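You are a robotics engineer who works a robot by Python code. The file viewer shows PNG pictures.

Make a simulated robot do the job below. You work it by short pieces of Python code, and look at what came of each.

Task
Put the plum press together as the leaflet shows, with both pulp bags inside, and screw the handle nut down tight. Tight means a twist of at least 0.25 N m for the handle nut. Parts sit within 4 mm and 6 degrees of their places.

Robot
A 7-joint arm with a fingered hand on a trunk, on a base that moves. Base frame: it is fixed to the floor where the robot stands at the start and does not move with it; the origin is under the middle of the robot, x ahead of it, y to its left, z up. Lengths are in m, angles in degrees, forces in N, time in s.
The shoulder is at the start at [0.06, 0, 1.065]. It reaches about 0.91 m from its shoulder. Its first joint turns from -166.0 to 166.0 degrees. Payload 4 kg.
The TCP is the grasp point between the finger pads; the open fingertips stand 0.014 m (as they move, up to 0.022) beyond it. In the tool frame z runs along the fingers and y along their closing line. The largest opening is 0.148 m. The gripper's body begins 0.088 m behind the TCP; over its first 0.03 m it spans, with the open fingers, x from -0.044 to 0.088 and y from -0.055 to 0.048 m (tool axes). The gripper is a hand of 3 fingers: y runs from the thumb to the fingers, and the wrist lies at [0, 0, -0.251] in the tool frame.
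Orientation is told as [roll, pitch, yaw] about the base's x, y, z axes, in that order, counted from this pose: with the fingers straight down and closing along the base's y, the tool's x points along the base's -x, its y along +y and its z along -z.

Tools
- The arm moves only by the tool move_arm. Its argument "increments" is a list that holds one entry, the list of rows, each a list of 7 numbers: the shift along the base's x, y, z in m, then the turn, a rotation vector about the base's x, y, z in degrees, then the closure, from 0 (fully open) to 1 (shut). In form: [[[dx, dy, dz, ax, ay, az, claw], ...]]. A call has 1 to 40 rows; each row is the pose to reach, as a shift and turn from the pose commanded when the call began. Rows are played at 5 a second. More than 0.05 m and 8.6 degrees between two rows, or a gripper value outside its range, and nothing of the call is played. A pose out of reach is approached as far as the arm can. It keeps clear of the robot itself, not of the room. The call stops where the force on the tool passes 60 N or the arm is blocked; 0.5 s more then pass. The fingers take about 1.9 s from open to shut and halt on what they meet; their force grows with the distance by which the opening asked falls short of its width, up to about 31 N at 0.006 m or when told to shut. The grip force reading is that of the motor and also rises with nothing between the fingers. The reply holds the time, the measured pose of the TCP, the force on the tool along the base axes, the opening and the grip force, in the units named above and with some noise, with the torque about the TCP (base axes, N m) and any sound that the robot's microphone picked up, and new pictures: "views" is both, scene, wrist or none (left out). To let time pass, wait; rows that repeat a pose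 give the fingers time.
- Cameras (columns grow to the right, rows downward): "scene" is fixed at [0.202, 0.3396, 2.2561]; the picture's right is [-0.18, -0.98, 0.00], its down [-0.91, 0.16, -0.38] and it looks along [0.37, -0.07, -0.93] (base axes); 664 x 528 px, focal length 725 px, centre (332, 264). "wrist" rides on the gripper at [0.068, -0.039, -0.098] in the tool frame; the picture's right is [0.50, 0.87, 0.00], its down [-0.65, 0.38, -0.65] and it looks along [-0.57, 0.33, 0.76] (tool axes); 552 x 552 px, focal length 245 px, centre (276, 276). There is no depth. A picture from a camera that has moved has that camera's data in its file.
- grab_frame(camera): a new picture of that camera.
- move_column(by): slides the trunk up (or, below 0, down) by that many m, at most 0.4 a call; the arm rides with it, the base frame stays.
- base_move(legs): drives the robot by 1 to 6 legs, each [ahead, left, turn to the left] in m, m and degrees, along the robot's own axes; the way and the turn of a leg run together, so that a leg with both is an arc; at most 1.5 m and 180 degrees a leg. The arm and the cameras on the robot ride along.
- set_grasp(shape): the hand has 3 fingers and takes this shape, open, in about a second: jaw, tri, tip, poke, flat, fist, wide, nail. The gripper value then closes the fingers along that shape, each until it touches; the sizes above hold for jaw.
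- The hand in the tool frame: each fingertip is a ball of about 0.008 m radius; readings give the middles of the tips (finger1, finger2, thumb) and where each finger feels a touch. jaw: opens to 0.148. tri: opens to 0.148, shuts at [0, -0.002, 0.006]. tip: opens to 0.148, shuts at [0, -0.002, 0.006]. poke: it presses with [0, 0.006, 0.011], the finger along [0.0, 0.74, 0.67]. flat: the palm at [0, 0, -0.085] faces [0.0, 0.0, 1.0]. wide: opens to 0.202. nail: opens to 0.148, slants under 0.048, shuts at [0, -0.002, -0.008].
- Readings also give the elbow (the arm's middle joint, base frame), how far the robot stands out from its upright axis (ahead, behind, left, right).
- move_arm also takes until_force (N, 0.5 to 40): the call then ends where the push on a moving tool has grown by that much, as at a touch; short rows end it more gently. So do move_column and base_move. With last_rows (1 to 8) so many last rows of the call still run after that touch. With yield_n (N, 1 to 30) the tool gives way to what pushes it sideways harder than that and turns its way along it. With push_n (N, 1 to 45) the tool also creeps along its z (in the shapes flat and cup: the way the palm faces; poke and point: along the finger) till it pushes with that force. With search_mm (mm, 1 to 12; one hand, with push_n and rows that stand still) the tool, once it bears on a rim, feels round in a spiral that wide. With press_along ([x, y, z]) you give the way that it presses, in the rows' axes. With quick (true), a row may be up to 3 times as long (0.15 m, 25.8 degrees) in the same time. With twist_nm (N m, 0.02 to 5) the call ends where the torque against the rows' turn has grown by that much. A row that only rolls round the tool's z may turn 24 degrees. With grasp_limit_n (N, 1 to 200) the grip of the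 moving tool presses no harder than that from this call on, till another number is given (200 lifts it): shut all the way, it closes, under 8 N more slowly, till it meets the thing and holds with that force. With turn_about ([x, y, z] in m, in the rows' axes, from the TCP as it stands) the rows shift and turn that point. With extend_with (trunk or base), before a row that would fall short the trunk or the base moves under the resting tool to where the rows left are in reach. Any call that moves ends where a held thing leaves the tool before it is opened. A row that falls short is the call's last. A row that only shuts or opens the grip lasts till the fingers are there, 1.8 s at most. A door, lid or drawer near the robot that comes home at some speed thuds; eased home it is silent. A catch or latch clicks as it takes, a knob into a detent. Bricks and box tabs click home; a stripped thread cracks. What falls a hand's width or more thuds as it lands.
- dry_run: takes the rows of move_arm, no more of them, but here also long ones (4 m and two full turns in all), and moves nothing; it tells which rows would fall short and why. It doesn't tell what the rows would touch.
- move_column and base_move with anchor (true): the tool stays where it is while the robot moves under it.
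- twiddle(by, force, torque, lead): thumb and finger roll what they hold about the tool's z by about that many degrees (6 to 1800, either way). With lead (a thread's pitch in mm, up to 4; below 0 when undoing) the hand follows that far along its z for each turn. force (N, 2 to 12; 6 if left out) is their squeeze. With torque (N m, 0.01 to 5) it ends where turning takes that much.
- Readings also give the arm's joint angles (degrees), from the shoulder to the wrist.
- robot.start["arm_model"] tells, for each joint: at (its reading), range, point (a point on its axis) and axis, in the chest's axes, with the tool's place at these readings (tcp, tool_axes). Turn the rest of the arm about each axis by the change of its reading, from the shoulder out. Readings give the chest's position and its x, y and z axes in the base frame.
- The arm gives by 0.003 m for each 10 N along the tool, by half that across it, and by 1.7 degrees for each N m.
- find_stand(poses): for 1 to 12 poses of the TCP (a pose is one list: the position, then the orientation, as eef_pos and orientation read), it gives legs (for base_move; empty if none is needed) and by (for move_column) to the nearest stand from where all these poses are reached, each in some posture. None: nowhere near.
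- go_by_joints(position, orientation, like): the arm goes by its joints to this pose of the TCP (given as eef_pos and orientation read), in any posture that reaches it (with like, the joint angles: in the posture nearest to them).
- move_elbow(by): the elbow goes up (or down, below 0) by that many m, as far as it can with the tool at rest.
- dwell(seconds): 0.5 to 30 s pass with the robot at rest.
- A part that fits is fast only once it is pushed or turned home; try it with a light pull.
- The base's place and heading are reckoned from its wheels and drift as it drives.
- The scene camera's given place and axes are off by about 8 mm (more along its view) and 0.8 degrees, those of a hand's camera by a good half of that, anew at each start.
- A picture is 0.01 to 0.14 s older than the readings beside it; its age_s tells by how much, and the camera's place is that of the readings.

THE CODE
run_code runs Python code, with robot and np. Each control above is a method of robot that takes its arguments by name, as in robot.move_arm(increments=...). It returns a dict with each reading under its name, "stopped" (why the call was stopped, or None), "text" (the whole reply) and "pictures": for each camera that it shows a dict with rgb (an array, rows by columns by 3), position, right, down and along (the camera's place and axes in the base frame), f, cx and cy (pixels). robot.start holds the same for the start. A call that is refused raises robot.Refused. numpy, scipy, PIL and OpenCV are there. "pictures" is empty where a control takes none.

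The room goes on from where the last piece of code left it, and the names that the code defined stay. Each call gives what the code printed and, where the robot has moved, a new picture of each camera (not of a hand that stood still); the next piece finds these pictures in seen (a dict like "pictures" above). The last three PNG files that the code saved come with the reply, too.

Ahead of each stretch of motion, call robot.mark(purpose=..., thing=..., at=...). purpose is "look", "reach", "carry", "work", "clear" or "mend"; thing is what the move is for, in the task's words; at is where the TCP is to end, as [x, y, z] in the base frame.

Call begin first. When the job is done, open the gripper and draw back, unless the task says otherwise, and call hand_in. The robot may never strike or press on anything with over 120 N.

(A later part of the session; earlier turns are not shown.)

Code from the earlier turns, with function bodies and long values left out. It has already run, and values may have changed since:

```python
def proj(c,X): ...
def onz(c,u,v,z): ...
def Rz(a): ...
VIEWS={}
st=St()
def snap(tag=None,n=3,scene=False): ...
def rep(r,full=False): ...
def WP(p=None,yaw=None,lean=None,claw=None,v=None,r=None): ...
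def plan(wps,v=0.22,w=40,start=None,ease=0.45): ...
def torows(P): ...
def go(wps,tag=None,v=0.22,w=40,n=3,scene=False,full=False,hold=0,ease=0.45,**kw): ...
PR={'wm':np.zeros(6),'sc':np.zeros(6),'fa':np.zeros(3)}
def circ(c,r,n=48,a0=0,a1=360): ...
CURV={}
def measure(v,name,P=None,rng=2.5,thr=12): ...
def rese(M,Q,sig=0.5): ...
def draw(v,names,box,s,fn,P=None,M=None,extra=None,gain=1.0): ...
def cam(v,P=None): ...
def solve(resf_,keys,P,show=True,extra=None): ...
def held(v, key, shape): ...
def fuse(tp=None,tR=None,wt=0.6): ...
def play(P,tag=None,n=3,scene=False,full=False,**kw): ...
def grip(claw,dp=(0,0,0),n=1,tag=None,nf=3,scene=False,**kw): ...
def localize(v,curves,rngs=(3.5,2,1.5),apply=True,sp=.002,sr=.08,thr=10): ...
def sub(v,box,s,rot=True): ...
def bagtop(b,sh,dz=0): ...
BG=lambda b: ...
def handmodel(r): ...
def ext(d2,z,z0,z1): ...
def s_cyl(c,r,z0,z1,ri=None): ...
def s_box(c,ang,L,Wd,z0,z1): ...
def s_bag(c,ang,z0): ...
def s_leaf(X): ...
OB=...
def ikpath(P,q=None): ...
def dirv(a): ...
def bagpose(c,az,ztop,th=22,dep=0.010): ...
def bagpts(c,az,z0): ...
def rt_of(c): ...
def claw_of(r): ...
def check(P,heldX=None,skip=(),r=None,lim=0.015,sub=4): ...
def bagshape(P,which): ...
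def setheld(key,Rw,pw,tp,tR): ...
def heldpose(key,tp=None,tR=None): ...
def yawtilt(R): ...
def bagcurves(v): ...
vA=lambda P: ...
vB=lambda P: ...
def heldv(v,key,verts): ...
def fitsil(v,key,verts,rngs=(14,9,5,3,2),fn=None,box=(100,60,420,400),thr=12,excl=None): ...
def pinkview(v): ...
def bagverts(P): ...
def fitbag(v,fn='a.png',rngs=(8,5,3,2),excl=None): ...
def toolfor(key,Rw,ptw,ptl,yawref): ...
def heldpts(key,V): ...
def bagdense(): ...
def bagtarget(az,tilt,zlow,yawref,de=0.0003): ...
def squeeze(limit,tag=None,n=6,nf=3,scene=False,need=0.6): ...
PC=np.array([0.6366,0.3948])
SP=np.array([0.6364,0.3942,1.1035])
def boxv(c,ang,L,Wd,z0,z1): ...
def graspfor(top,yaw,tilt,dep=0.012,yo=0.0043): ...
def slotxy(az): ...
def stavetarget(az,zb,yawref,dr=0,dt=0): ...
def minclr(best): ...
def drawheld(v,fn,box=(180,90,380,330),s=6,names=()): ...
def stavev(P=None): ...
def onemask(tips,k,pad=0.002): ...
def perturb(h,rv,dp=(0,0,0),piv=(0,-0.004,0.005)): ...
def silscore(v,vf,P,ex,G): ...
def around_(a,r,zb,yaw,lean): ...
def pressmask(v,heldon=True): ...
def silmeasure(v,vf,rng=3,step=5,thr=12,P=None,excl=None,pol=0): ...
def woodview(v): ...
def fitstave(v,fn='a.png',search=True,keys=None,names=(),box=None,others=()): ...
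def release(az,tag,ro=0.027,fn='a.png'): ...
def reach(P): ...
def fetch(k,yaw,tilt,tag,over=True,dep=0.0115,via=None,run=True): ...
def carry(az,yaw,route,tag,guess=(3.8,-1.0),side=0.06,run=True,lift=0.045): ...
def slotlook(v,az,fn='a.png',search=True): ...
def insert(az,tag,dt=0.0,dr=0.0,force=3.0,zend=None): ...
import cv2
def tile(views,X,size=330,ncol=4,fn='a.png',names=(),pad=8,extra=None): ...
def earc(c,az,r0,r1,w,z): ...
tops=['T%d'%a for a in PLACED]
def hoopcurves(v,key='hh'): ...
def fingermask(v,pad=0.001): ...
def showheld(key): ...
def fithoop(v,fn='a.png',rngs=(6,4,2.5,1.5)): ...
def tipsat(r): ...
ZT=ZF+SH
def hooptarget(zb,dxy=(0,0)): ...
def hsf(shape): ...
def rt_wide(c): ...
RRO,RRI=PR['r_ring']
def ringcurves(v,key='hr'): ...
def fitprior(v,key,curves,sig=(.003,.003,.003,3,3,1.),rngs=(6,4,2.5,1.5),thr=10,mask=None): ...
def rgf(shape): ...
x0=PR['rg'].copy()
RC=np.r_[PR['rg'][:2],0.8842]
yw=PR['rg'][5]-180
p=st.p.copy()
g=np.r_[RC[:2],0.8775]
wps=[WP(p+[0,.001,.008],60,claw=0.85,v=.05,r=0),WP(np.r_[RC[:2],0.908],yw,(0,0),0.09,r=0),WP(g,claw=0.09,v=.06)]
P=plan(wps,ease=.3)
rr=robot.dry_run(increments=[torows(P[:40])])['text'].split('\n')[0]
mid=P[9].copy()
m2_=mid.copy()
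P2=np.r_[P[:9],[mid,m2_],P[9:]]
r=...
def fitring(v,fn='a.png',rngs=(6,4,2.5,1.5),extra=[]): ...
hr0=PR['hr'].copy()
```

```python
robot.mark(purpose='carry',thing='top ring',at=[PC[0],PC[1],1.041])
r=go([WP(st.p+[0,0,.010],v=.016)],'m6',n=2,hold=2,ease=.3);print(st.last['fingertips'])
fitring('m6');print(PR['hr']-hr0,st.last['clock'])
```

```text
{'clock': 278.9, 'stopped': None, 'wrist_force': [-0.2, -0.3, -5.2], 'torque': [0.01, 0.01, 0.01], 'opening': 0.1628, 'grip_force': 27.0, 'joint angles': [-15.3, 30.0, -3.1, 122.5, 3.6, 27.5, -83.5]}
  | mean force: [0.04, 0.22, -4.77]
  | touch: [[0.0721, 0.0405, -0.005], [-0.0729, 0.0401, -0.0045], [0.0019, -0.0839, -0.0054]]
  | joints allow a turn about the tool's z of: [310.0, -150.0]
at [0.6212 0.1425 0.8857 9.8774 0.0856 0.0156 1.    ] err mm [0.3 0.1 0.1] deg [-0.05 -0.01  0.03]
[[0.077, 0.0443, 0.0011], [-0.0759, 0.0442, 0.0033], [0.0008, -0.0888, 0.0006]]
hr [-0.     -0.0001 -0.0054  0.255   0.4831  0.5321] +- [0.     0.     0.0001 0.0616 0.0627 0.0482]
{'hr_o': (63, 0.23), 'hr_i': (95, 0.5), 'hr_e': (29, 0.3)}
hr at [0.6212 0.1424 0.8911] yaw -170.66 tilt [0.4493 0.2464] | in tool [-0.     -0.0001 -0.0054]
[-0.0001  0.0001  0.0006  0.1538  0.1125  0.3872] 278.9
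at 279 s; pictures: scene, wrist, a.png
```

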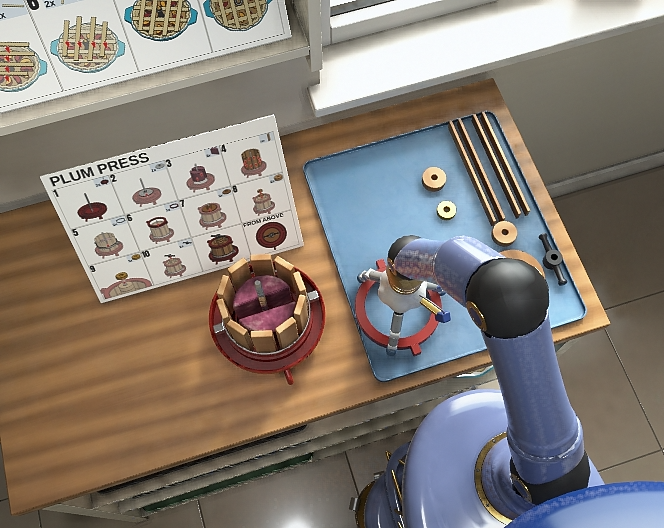

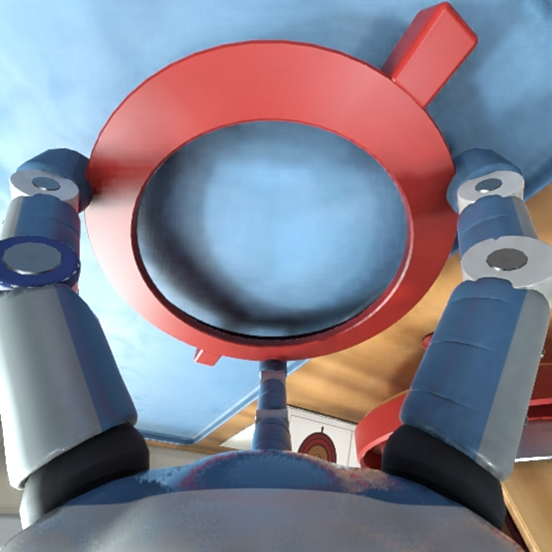

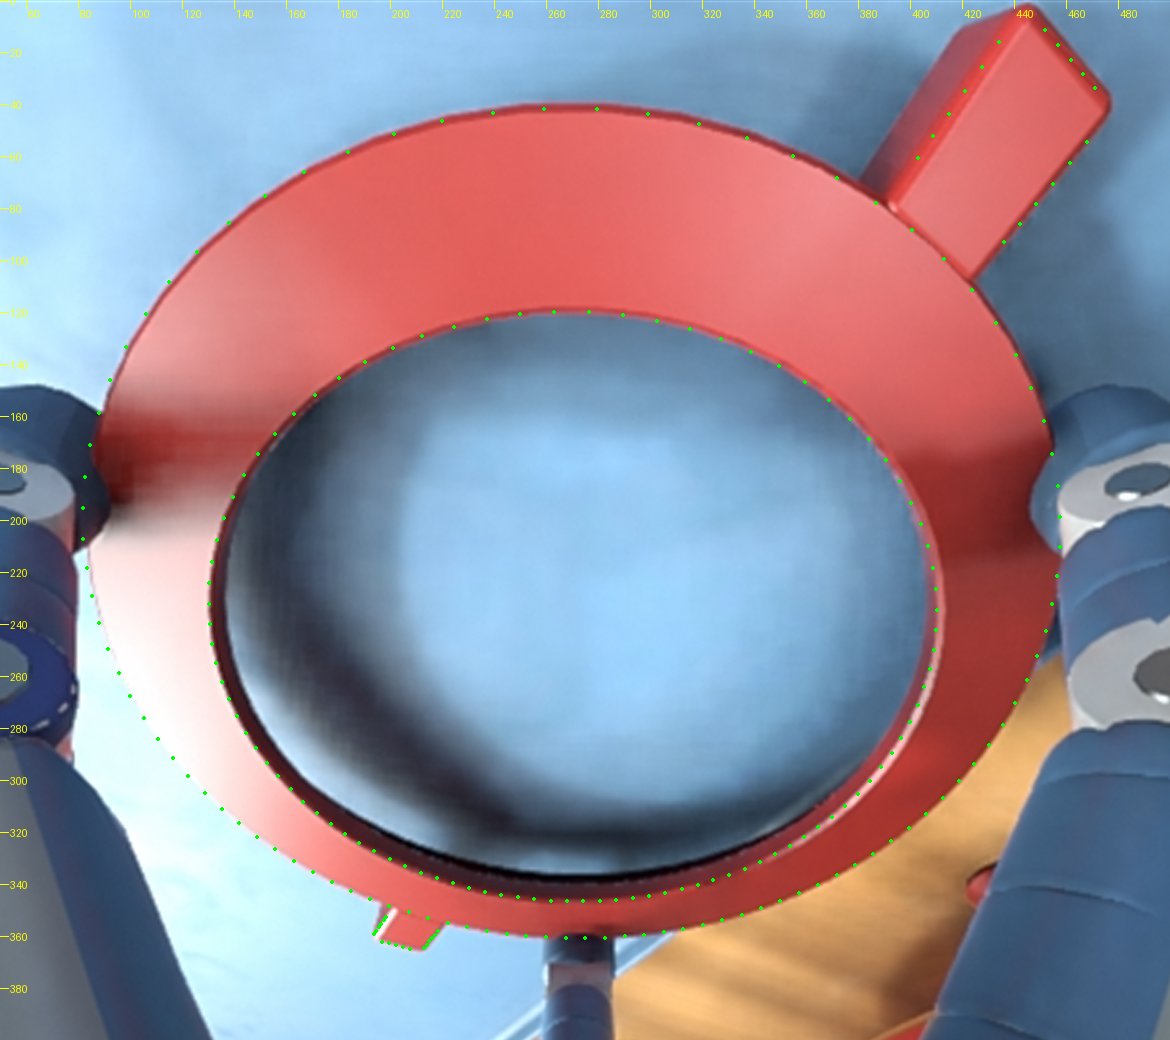

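```python
h1=PR['hr'].copy();t1=st.last['clock']
r=robot.dwell(seconds=1.5);rep(r);pp,RR_=st.p.copy(),st.R.copy();snap('m7',2);fuse(pp,RR_);print(r['fingertips'])
fitring('m7',None);print(PR['hr']-h1,r['clock']-t1)
```

```text
{'clock': 280.4, 'stopped': None, 'wrist_force': [0.0, 0.2, -5.1], 'torque': [0.03, -0.02, 0.01], 'opening': 0.1628, 'grip_force': 27.4, 'joint angles': [-15.3, 30.0, -3.1, 122.5, 3.7, 27.5, -83.5]}
  | mean force: [-0.04, -0.07, -5.48]
  | touch: [[0.0724, 0.0417, -0.0057], [-0.0703, 0.0401, -0.0044], [0.0009, -0.0843, -0.0049]]
[[0.077, 0.0443, 0.0011], [-0.0759, 0.0442, 0.0033], [0.0008, -0.0888, 0.0006]]
hr [ 0.0001 -0.0002 -0.0054  0.2416  0.4542  0.4108] +- [0.     0.     0.0001 0.0635 0.0626 0.0472]
{'hr_o': (63, 0.26), 'hr_i': (96, 0.42), 'hr_e': (29, 0.33)}
hr at [0.6213 0.1424 0.8911] yaw -170.55 tilt [0.4404 0.23  ] | in tool [ 0.0001 -0.0002 -0.0054]
[ 0.0001 -0.0001  0.     -0.0133 -0.0288 -0.1212] 1.5
at 280 s; pictures: scene, wrist
```

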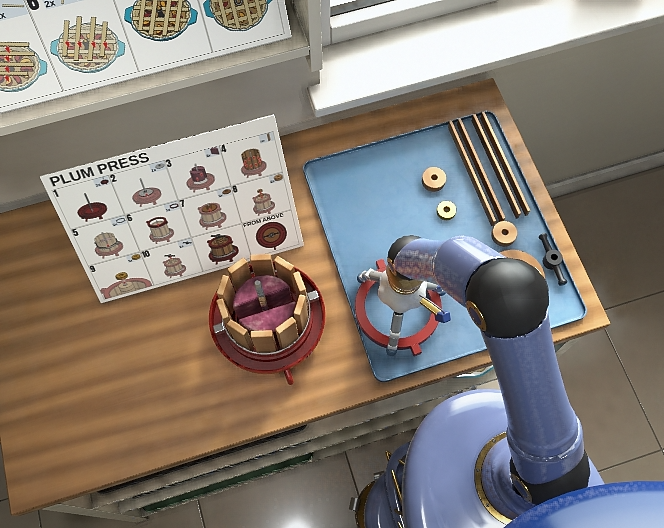

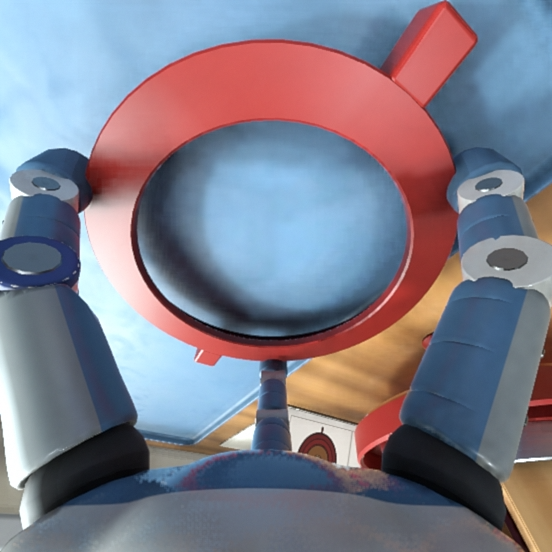

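```python
RINGH=0.0190
PR['hr'][3:5]-=hr0[3:5]*0.7
RX=np.concatenate([circ([0,0,z],r_,60)[0] for z,r_ in((0,RRO),(0,RRI),(-.005,RRI),(-RINGH,RRO),(-RINGH,.0795))]+[boxv(dirv(a)*.092,a,.018,.015,-.0146,0) for a in(0,180)])
OB.pop('ring',None)
def ringtarget(zb,dxy=(0,0)): return toolfor('hr',Rz(100.25),np.r_[PC+dxy,zb],np.array([0,0,-RINGH]),-80)
fp,fy,fl=ringtarget(ZT+0.0075);print(fp,fy,fl,ZT)
p=st.p.copy()
wps=[WP(p+[0,.02,.13],-12,v=.12,r=.06),WP(np.r_[p[0]+.006,p[1]+.09,1.133],-42,v=.14,r=.07),WP(np.r_[fp[:2],1.137],fy,fl,v=.15,r=.035),WP(fp+[0,0,.02],v=.08,r=.01),WP(fp,v=.04)]
P=plan(wps,ease=.7);best=check(P,heldpts('hr',RX),r=.0887,lim=.03,skip=['tray','trayrim']);print(reach(P));rr=robot.dry_run(increments=[torows(P[:40])])['text'].split('\n')[0];print(rr)
print('max acc',np.abs(np.diff(P[:,:3],2,axis=0)).max()/.04)
if minclr(best)>0.005 and 'every row' in rr:
    r=play(P,'m8',n=5,scene=True);print(st.last['fingertips']);fitring('m8')
```

```text
[0.6368 0.3947 1.0633] -79.33916883887122 [-0.1606 -0.2033] 1.0422
clear: {'spindle/f1': (21.3, 13.0), 'spindle/held': (17.3, 13.25), 't64/f1': (15.1, 23.0), 't64/held': (7.9, 23.0), 't100/f1': (24.3, 23.0), 't100/held': (7.9, 23.0), 't136/held': (7.9, 23.0), 't172/th': (15.2, 23.0), 't172/held': (7.9, 23.0), 't28/held': (7.9, 23.0), 't352/held': (7.9, 23.0), 't316/f2': (15.8, 23.0), 't316/held': (7.9, 23.0), 't280/f2': (25.5, 23.0), 't280/held': (7.9, 23.0), 't244/held': (7.9, 23.0), 't208/th': (14.8, 23.0), 't208/held': (7.9, 23.0)} rows 24
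0.5829421210018279
every row is in reach
max acc 0.412266324540983
{'clock': 286.3, 'stopped': None, 'wrist_force': [-1.0, 0.6, -4.2], 'torque': [0.04, 0.03, -0.03], 'opening': 0.1623, 'grip_force': 27.3, 'joint angles': [-47.6, 34.2, -14.0, 76.7, 7.8, 69.9, 29.8]}
  | touch: [[0.0722, 0.0414, -0.0039], [-0.0711, 0.0416, -0.0031], [0.0013, -0.084, -0.0056]]
  | joints allow a turn about the tool's z of: [170.0, -240.0]
at [  0.6369   0.3945   1.0635 -79.4615  -0.1652  -0.2934   1.    ] err mm [ 0.  -0.2  0.2] deg [-0.12 -0.   -0.09]
[[0.077, 0.0443, 0.0011], [-0.0759, 0.0442, 0.0033], [0.0008, -0.0888, 0.0006]]
hr [ 0.0001  0.0005 -0.0044  0.0518  0.1109  0.3874] +- [0.     0.     0.0001 0.0619 0.0612 0.0448]
{'hr_o': (68, 0.21), 'hr_i': (95, 0.41), 'hr_e': (33, 0.32)}
hr at [0.6373 0.3947 1.0679] yaw 100.15 tilt [-0.2226  0.0655] | in tool [ 0.0001  0.0005 -0.0044]
at 286 s; pictures: scene, wrist, a.png
```

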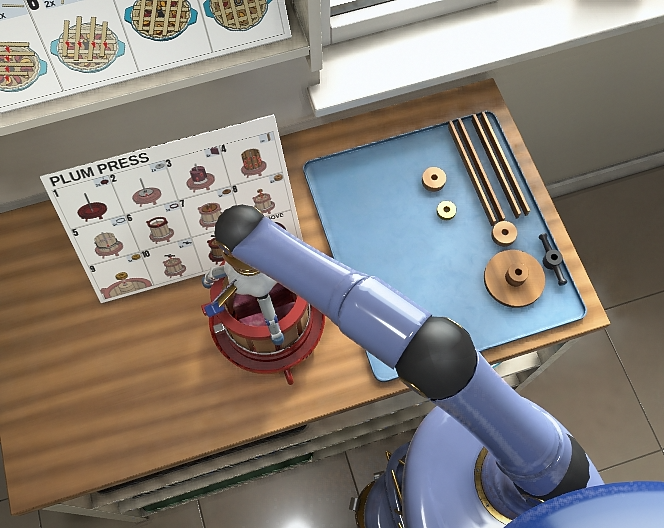

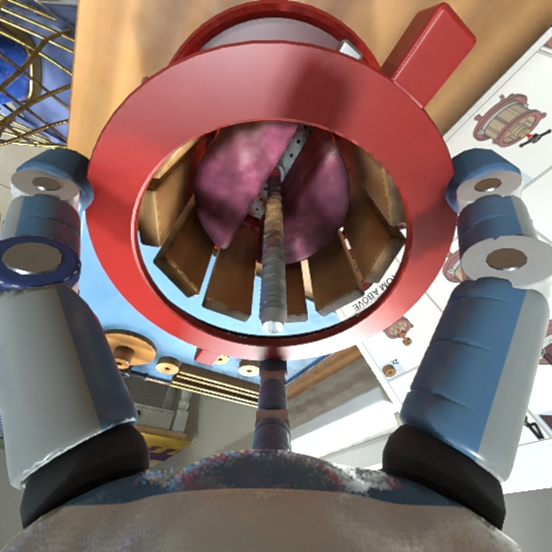

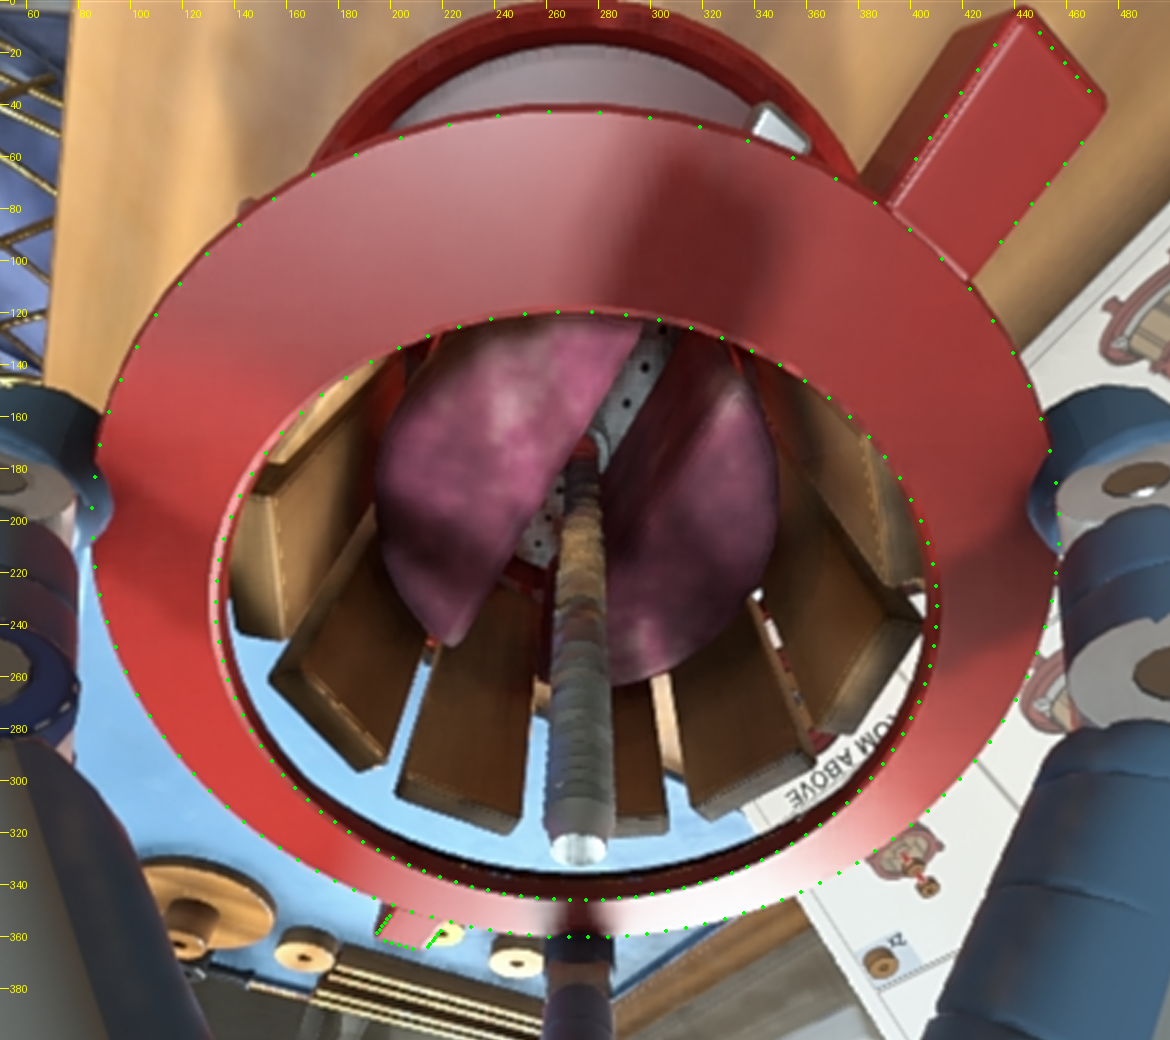

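```python
v='m8'
def insidemask(v,X,shrink=4):
    m=np.zeros((552,552),np.uint8);u=proj(cam(v),X);cv2.fillConvexPoly(m,cv2.convexHull(u.round().astype(np.int32)),1)
    return cv2.erode(m,np.ones((2*shrink+1,)*2,np.uint8))>0
vis=insidemask(v,held(v,'hr',lambda P:circ([0,0,-.005],RRI,96))(PR)[0])&insidemask(v,held(v,'hr',lambda P:circ([0,0,0],RRI,96))(PR)[0],2)
m=~vis;m[170:318,255:290]=True;VIEWS[v]['mask']=m
PR['skirt']=np.array([0.0798]);CURV['hr_s']=dict(f=held(v,'hr',lambda P:circ([0,0,-RINGH],P['skirt'][0],96)),side=-1)
localize(v,tops+['sptip'],rngs=(2.5,2,1.5),sp=.0012,thr=6)
pw,Rw=showheld('hr');b=pw-Rw[:,2]*RINGH;print('ring bottom centre - PC (mm)',(b[:2]-PC)*1e3,'above tops',(b[2]-ZT)*1e3)
draw(v,tops+['hr_s','hr_i','sptip'],(120,100,430,360),5,'a.png',gain=1.5)
```

```text
d_m8 [ 0.     -0.0001  0.0001 -0.1016  0.0469  0.0272] +- [0.0001 0.0001 0.0001 0.0613 0.0642 0.0644]
{'T64': (9, 0.8), 'T28': (22, 0.51), 'T352': (21, 0.94), 'T316': (13, 0.73), 'T280': (22, 0.6), 'T244': (12, 0.29), 'T208': (11, 0.16), 'sptip': (11, 0.92)}
hr at [0.6373 0.3946 1.068 ] yaw 100.18 tilt [-0.1758  0.167 ] | in tool [ 0.0001  0.0005 -0.0044]
ring bottom centre - PC (mm) [ 0.7656 -0.2611] above tops 6.837766526277544
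at 286 s; pictures: a.png
```

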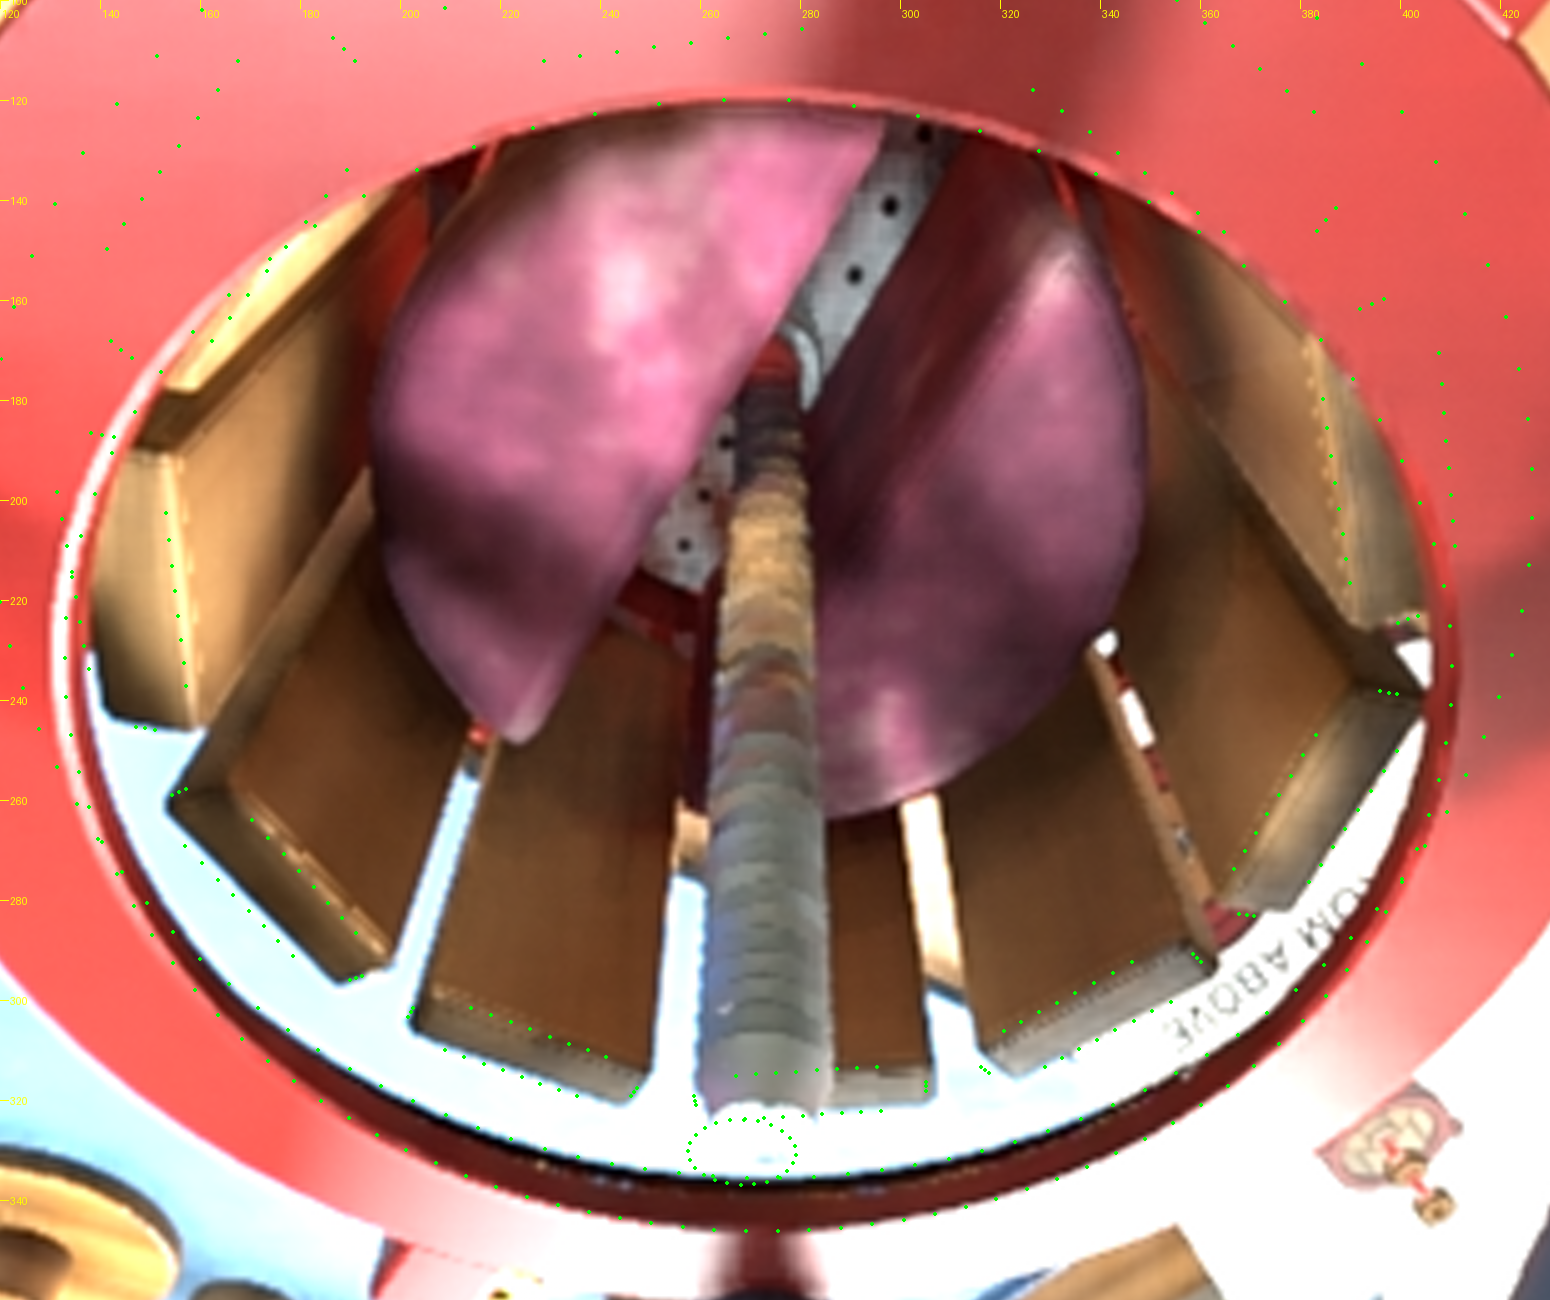

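```python
PR['spt']=SP.copy();PR['sptr']=np.array([0.0042]);CURV['sptip']=dict(f=lambda P:circ(P['spt'],P['sptr'][0],24))
def tipfit(v,u0,pol=0,show=True):
    keep=VIEWS[v].get('mask');VIEWS[v]['mask']=None;PR['spt']=onz(cam(v),*u0,SP[2]);CURV['sptip']['pol']=pol
    for g_ in(2.5,1.5):
        M=[measure(v,'sptip',rng=g_,thr=8)];solve(lambda Q:rese(M,Q,.5),['spt'],PR,show=False,extra=lambda Q:np.array([(Q['spt'][2]-SP[2])/.0002]))
    VIEWS[v]['mask']=keep;print(v,'tip',PR['spt'],'-PC',(PR['spt'][:2]-PC)*1e3,M[0]['ok'].sum(),np.median(rese(M,PR,1)).round(2));return PR['spt'].copy()
tipfit('k4',(271.5,333.5),1);draw('k4',['sptip'],(245,305,300,350),10,'b.png')
tp8=tipfit('m8',(272.3,326.5),0);draw('m8',['sptip'],(245,305,300,350),10,'c.png')
d_old=PR['d_m8'].copy()
localize('m8',tops,rngs=(4,3,2,1.5),sp=.002,thr=6);tipfit('m8',(272.3,326.5),0)
pw,Rw=showheld('hr');b=pw-Rw[:,2]*RINGH;print('ring bottom centre - PC (mm)',(b[:2]-PC)*1e3,'above tops',(b[2]-ZT)*1e3)
draw(v,tops+['hr_s','hr_i','sptip'],(120,100,430,360),5,'a.png',gain=1.3)
```

```text
k4 tip [0.6371 0.394  1.1034] -PC [ 0.489  -0.7694] 24 0.4
m8 tip [0.6361 0.3967 1.1034] -PC [-0.4538  1.9399] 24 0.21
d_m8 [-0.0009 -0.0004  0.0009 -0.0297  0.0165  0.004 ] +- [0.0001 0.0001 0.0001 0.0707 0.071  0.0635]
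{'T64': (9, 1.05), 'T172': (1, 0.65), 'T28': (21, 0.29), 'T352': (21, 0.57), 'T316': (13, 0.41), 'T280': (20, 0.16), 'T244': (20, 0.48), 'T208': (11, 0.17)}
m8 tip [0.6357 0.3957 1.1035] -PC [-0.8558  0.936 ] 24 0.13
hr at [0.6363 0.3944 1.0688] yaw 100.16 tilt [-0.2061  0.0952] | in tool [ 0.0001  0.0005 -0.0044]
ring bottom centre - PC (mm) [-0.1925 -0.4719] above tops 7.6012929160882425
at 286 s; pictures: b.png, c.png, a.png
```

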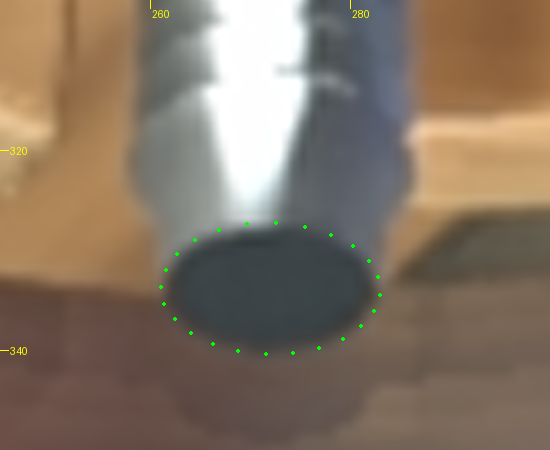

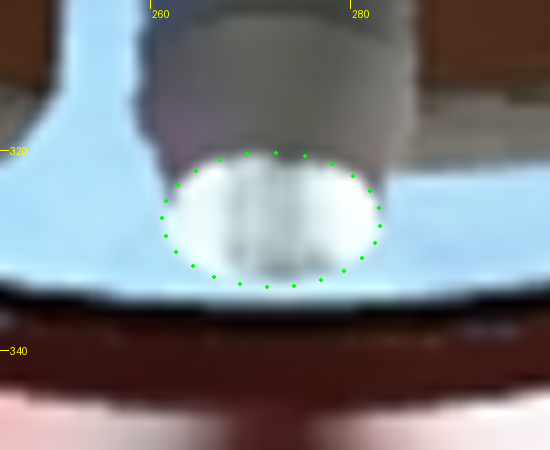

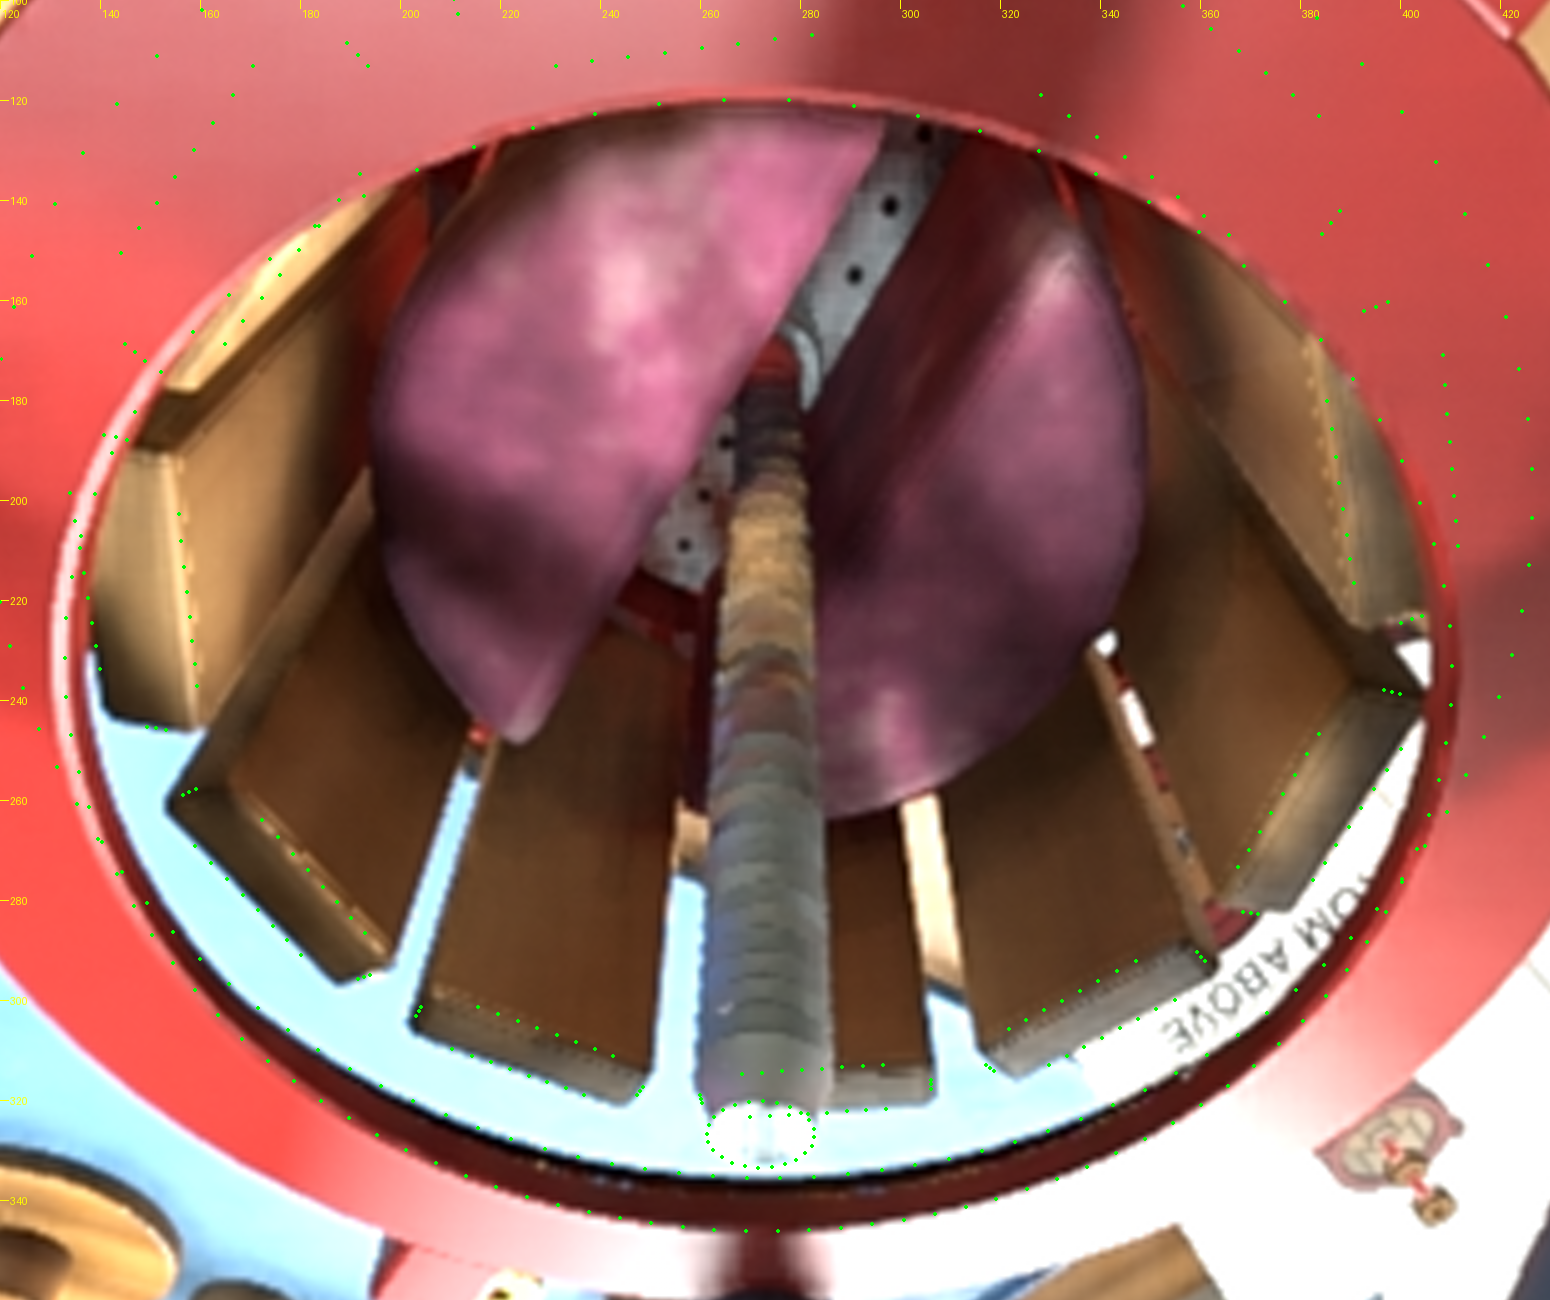

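```python
SP=np.array([0.6364,0.3949,1.1028])
f1,fy,fl=ringtarget(ZT+0.003);f2,_,_=ringtarget(1.0235);print(f1,f2,fy,fl)
P=plan([WP(f1,fy,fl,v=.014,r=0),WP(f2,v=.013)],ease=.2,w=8)
r=play(P,'m9',n=3,scene=True,until_force=5.0);print(st.last['fingertips'])
fitring('m9');pw,Rw=heldpose('hr');print('top',pw[2],'expected',ZT+.0051)
```

```text
[0.6362 0.3946 1.0598] [0.6362 0.3946 1.0381] -79.36259027598524 [-0.0996 -0.071 ]
{'clock': 288.9, 'stopped': "stopped in row 11: the force on the tool changed by as much as was asked; the commanded pose now lies on the row's line, as far along as the tool got", 'wrist_force': [-0.7, 0.0, -3.9], 'torque': [0.01, -0.11, -0.01], 'opening': 0.1623, 'grip_force': 26.6, 'joint angles': [-47.3, 35.5, -13.6, 78.2, 8.3, 67.3, 29.6]}
  | touch: [[0.0721, 0.0413, -0.0052], [-0.0712, 0.041, -0.003], [0.0013, -0.0834, -0.004]]
  | joints allow a turn about the tool's z of: [170.0, -240.0]
  | stopped in row 11: the force on the tool changed by as much as was asked; the commanded pose now lies on the row's line, as far along as the tool got
at [  0.6373   0.3952   1.0434 -79.6009  -0.076   -0.0187   1.    ] err mm [1.1 0.6 5.3] deg [-0.24  0.02  0.05]
[[0.077, 0.0443, 0.0011], [-0.0759, 0.0442, 0.0033], [0.0008, -0.0888, 0.0006]]
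hr [ 0.0002  0.0005 -0.0045 -0.0325  0.1295  0.2617] +- [0.     0.     0.0001 0.0617 0.0698 0.0484]
{'hr_o': (70, 0.26), 'hr_i': (92, 0.45), 'hr_e': (31, 0.25)}
hr at [0.6377 0.3955 1.0479] yaw 100.14 tilt [-0.0276 -0.0572] | in tool [ 0.0002  0.0005 -0.0045]
top 1.0479043803437136 expected 1.0473000000000001
at 289 s; pictures: scene, wrist, a.png
```

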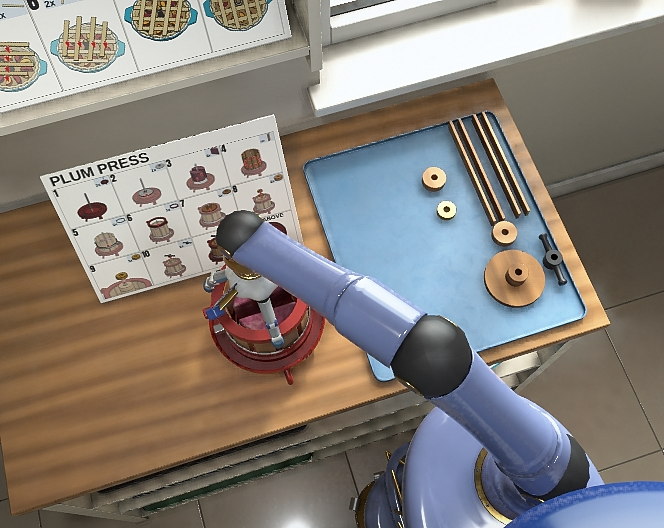

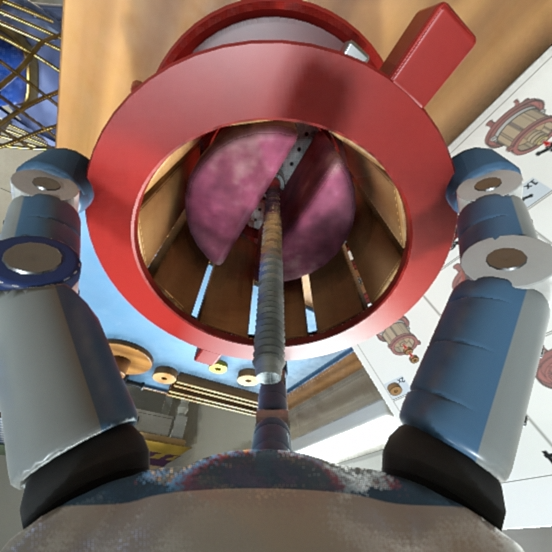

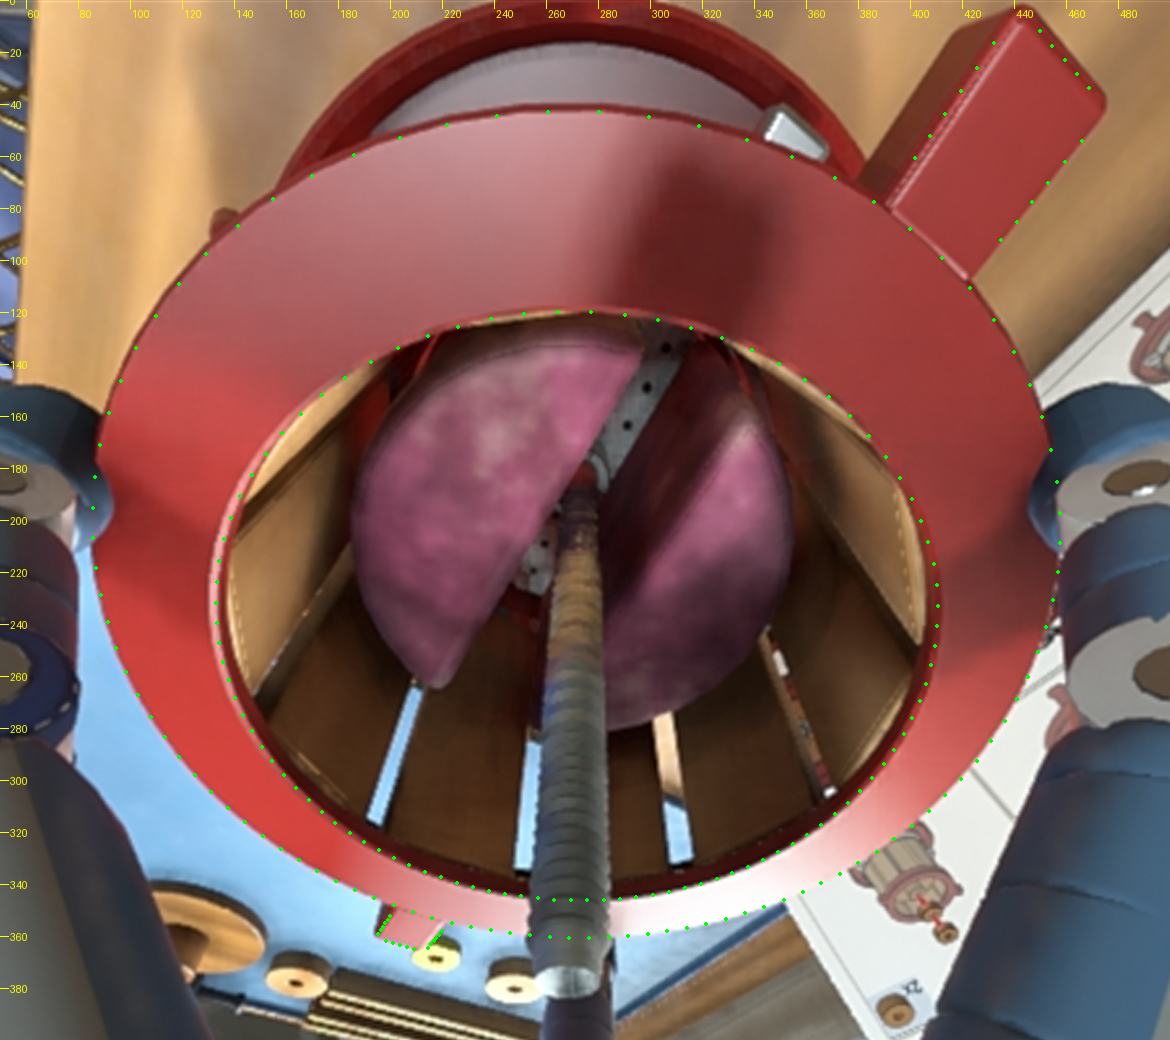

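```python
robot.mark(purpose='clear',thing='top ring',at=[PC[0],PC[1],1.10])
r=grip(0.12,n=1,tag='m10',nf=3,scene=True)
v='m10';fitring(v,None);tipfit(v,(268,378),0);pw,Rw=heldpose('hr');print('ring - spindle',(pw-PR['spt'])*1e3)
draw(v,['hr_o','hr_i','hr_e','sptip'],(50,0,500,400),2.4,'a.png')
```

```text
{'clock': 290.4, 'stopped': None, 'wrist_force': [-0.1, -1.0, 0.2], 'torque': [-0.02, -0.02, 0.01], 'opening': 0.1769, 'grip_force': 0.0, 'joint angles': [-47.2, 35.6, -13.5, 78.2, 8.4, 67.4, 29.4]}
  | mean force: [0.08, 0.14, -0.61]
  | joints allow a turn about the tool's z of: [170.0, -240.0]
tips [[0.0842, 0.0483, -0.0036], [-0.0835, 0.0492, -0.0033], [-0.0003, -0.0969, -0.0028]]
at [  0.6371   0.3951   1.0434 -79.6267  -0.1729   0.1075   0.12  ]
hr [ 0.0007  0.0006 -0.0046 -0.2962 -0.0315  0.4096] +- [0.     0.     0.0001 0.0635 0.0637 0.0467]
{'hr_o': (69, 0.27), 'hr_i': (89, 0.46), 'hr_e': (33, 0.48)}
hr at [0.6376 0.396  1.048 ] yaw 99.96 tilt [-0.1896  0.1516] | in tool [ 0.0007  0.0006 -0.0046]
m10 tip [0.6368 0.3962 1.1028] -PC [0.1734 1.4254] 24 0.03
ring - spindle [  0.7892  -0.2493 -54.7935]
at 290 s; pictures: scene, wrist, a.png
```

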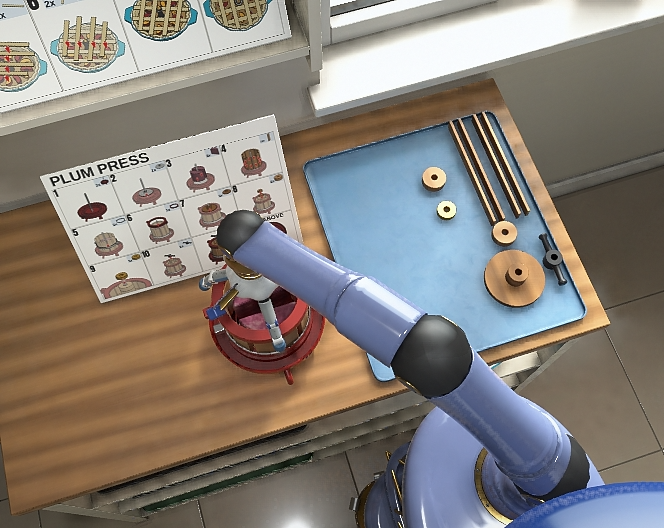

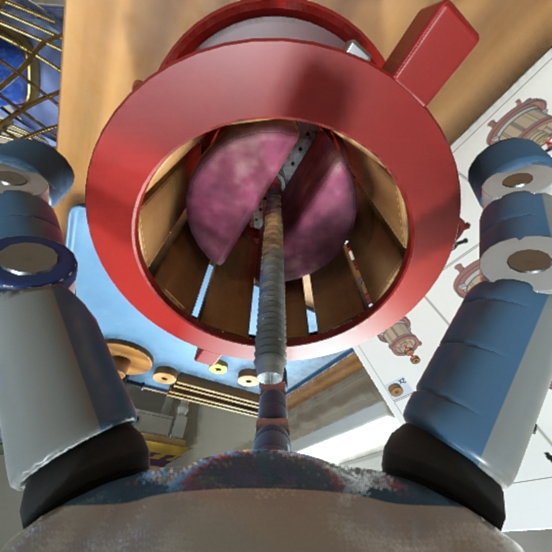

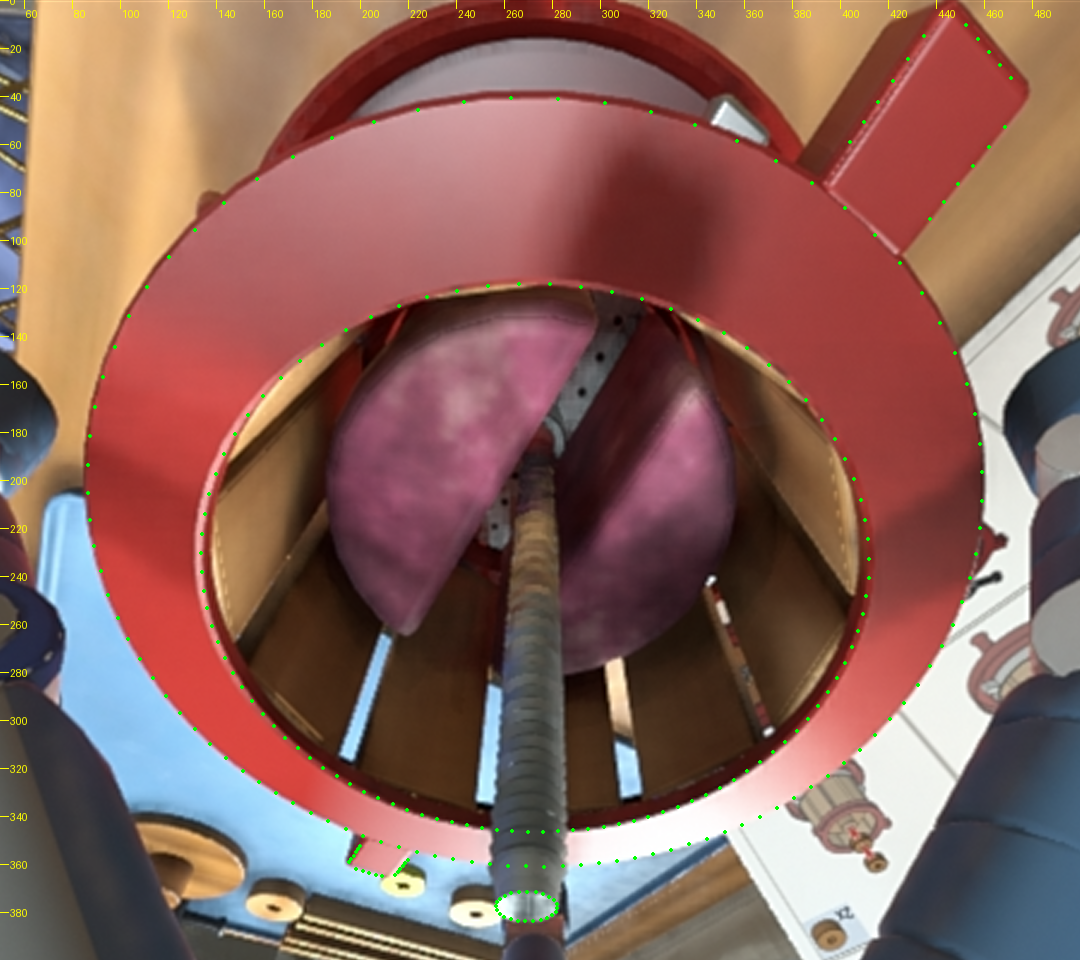

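```python
PR['rg']=np.array([SP[0]+.0008,SP[1]-.0002,SP[2]-.0548,0,0,100.0]);ZRG=PR['rg'][2]
OB['ring2']=s_cyl(PR['rg'],RRO,ZRG-RINGH,ZRG,RRI);OB['ringears']=lambda X:np.minimum(*[s_box(PR['rg'][:3]+dirv(a)*.092,a,.018,.015,ZRG-.0146,ZRG)(X) for a in(100,280)])
def rt_of(c): return 0.109-0.101*c
def claw_of(r): return (0.109-r)/0.101
PL=PR['p_plate'].copy();p=st.p.copy();g=np.r_[PL[:2],PL[2]-0.004]
wps=[WP(p+[0,0,.055],v=.12,r=.02),WP(p+[0,-.18,.055],claw=0.2,v=.22,r=.07),WP(g+[0,.005,.06],-80,(0,0),claw_of(.038),r=.04),WP(g,claw=claw_of(.036),v=.07)]
P=plan(wps);best=check(P,lim=.025);print(reach(P));rr=robot.dry_run(increments=[torows(P[:40])])['text'].split('\n')[0];print(rr)
if minclr(best)>0.001 and 'every row' in rr:
    robot.mark(purpose='reach',thing='press plate',at=g.tolist())
    r=play(P,'n0',n=3,scene=True);print(st.last['fingertips'])
```

```text
clear: {'tray/f1': (23.4, 19.0), 'spindle/f1': (16.3, 4.25), 'plate/f1': (11.4, 19.0), 'platehub/th': (7.0, 19.0), 't64/f1': (14.6, 0.0), 't100/f1': (24.4, 0.0), 't172/th': (13.8, 0.0), 't316/f2': (14.6, 0.0), 't280/f2': (24.7, 0.0), 't208/th': (13.8, 0.0), 'ring2/f2': (5.0, 0.0)} rows 20
0.57272877678175
every row is in reach
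{'clock': 294.6, 'stopped': None, 'wrist_force': [0.2, 0.1, -0.4], 'torque': [0.0, -0.01, -0.01], 'opening': 0.0562, 'grip_force': 0.1, 'joint angles': [4.5, 31.0, -22.5, 119.3, 20.6, 33.3, -45.0]}
  | joints allow a turn about the tool's z of: [260.0, -200.0]
at [  0.6418  -0.0996   0.9024 -79.7358  -0.041    0.0399   0.7228] err mm [ 0.1 -0.1  0.1] deg [ 0.26 -0.04  0.04]
[[0.0297, 0.0178, 0.0063], [-0.0307, 0.0173, 0.006], [0.0001, -0.036, 0.0063]]
at 295 s; pictures: scene, wrist
```

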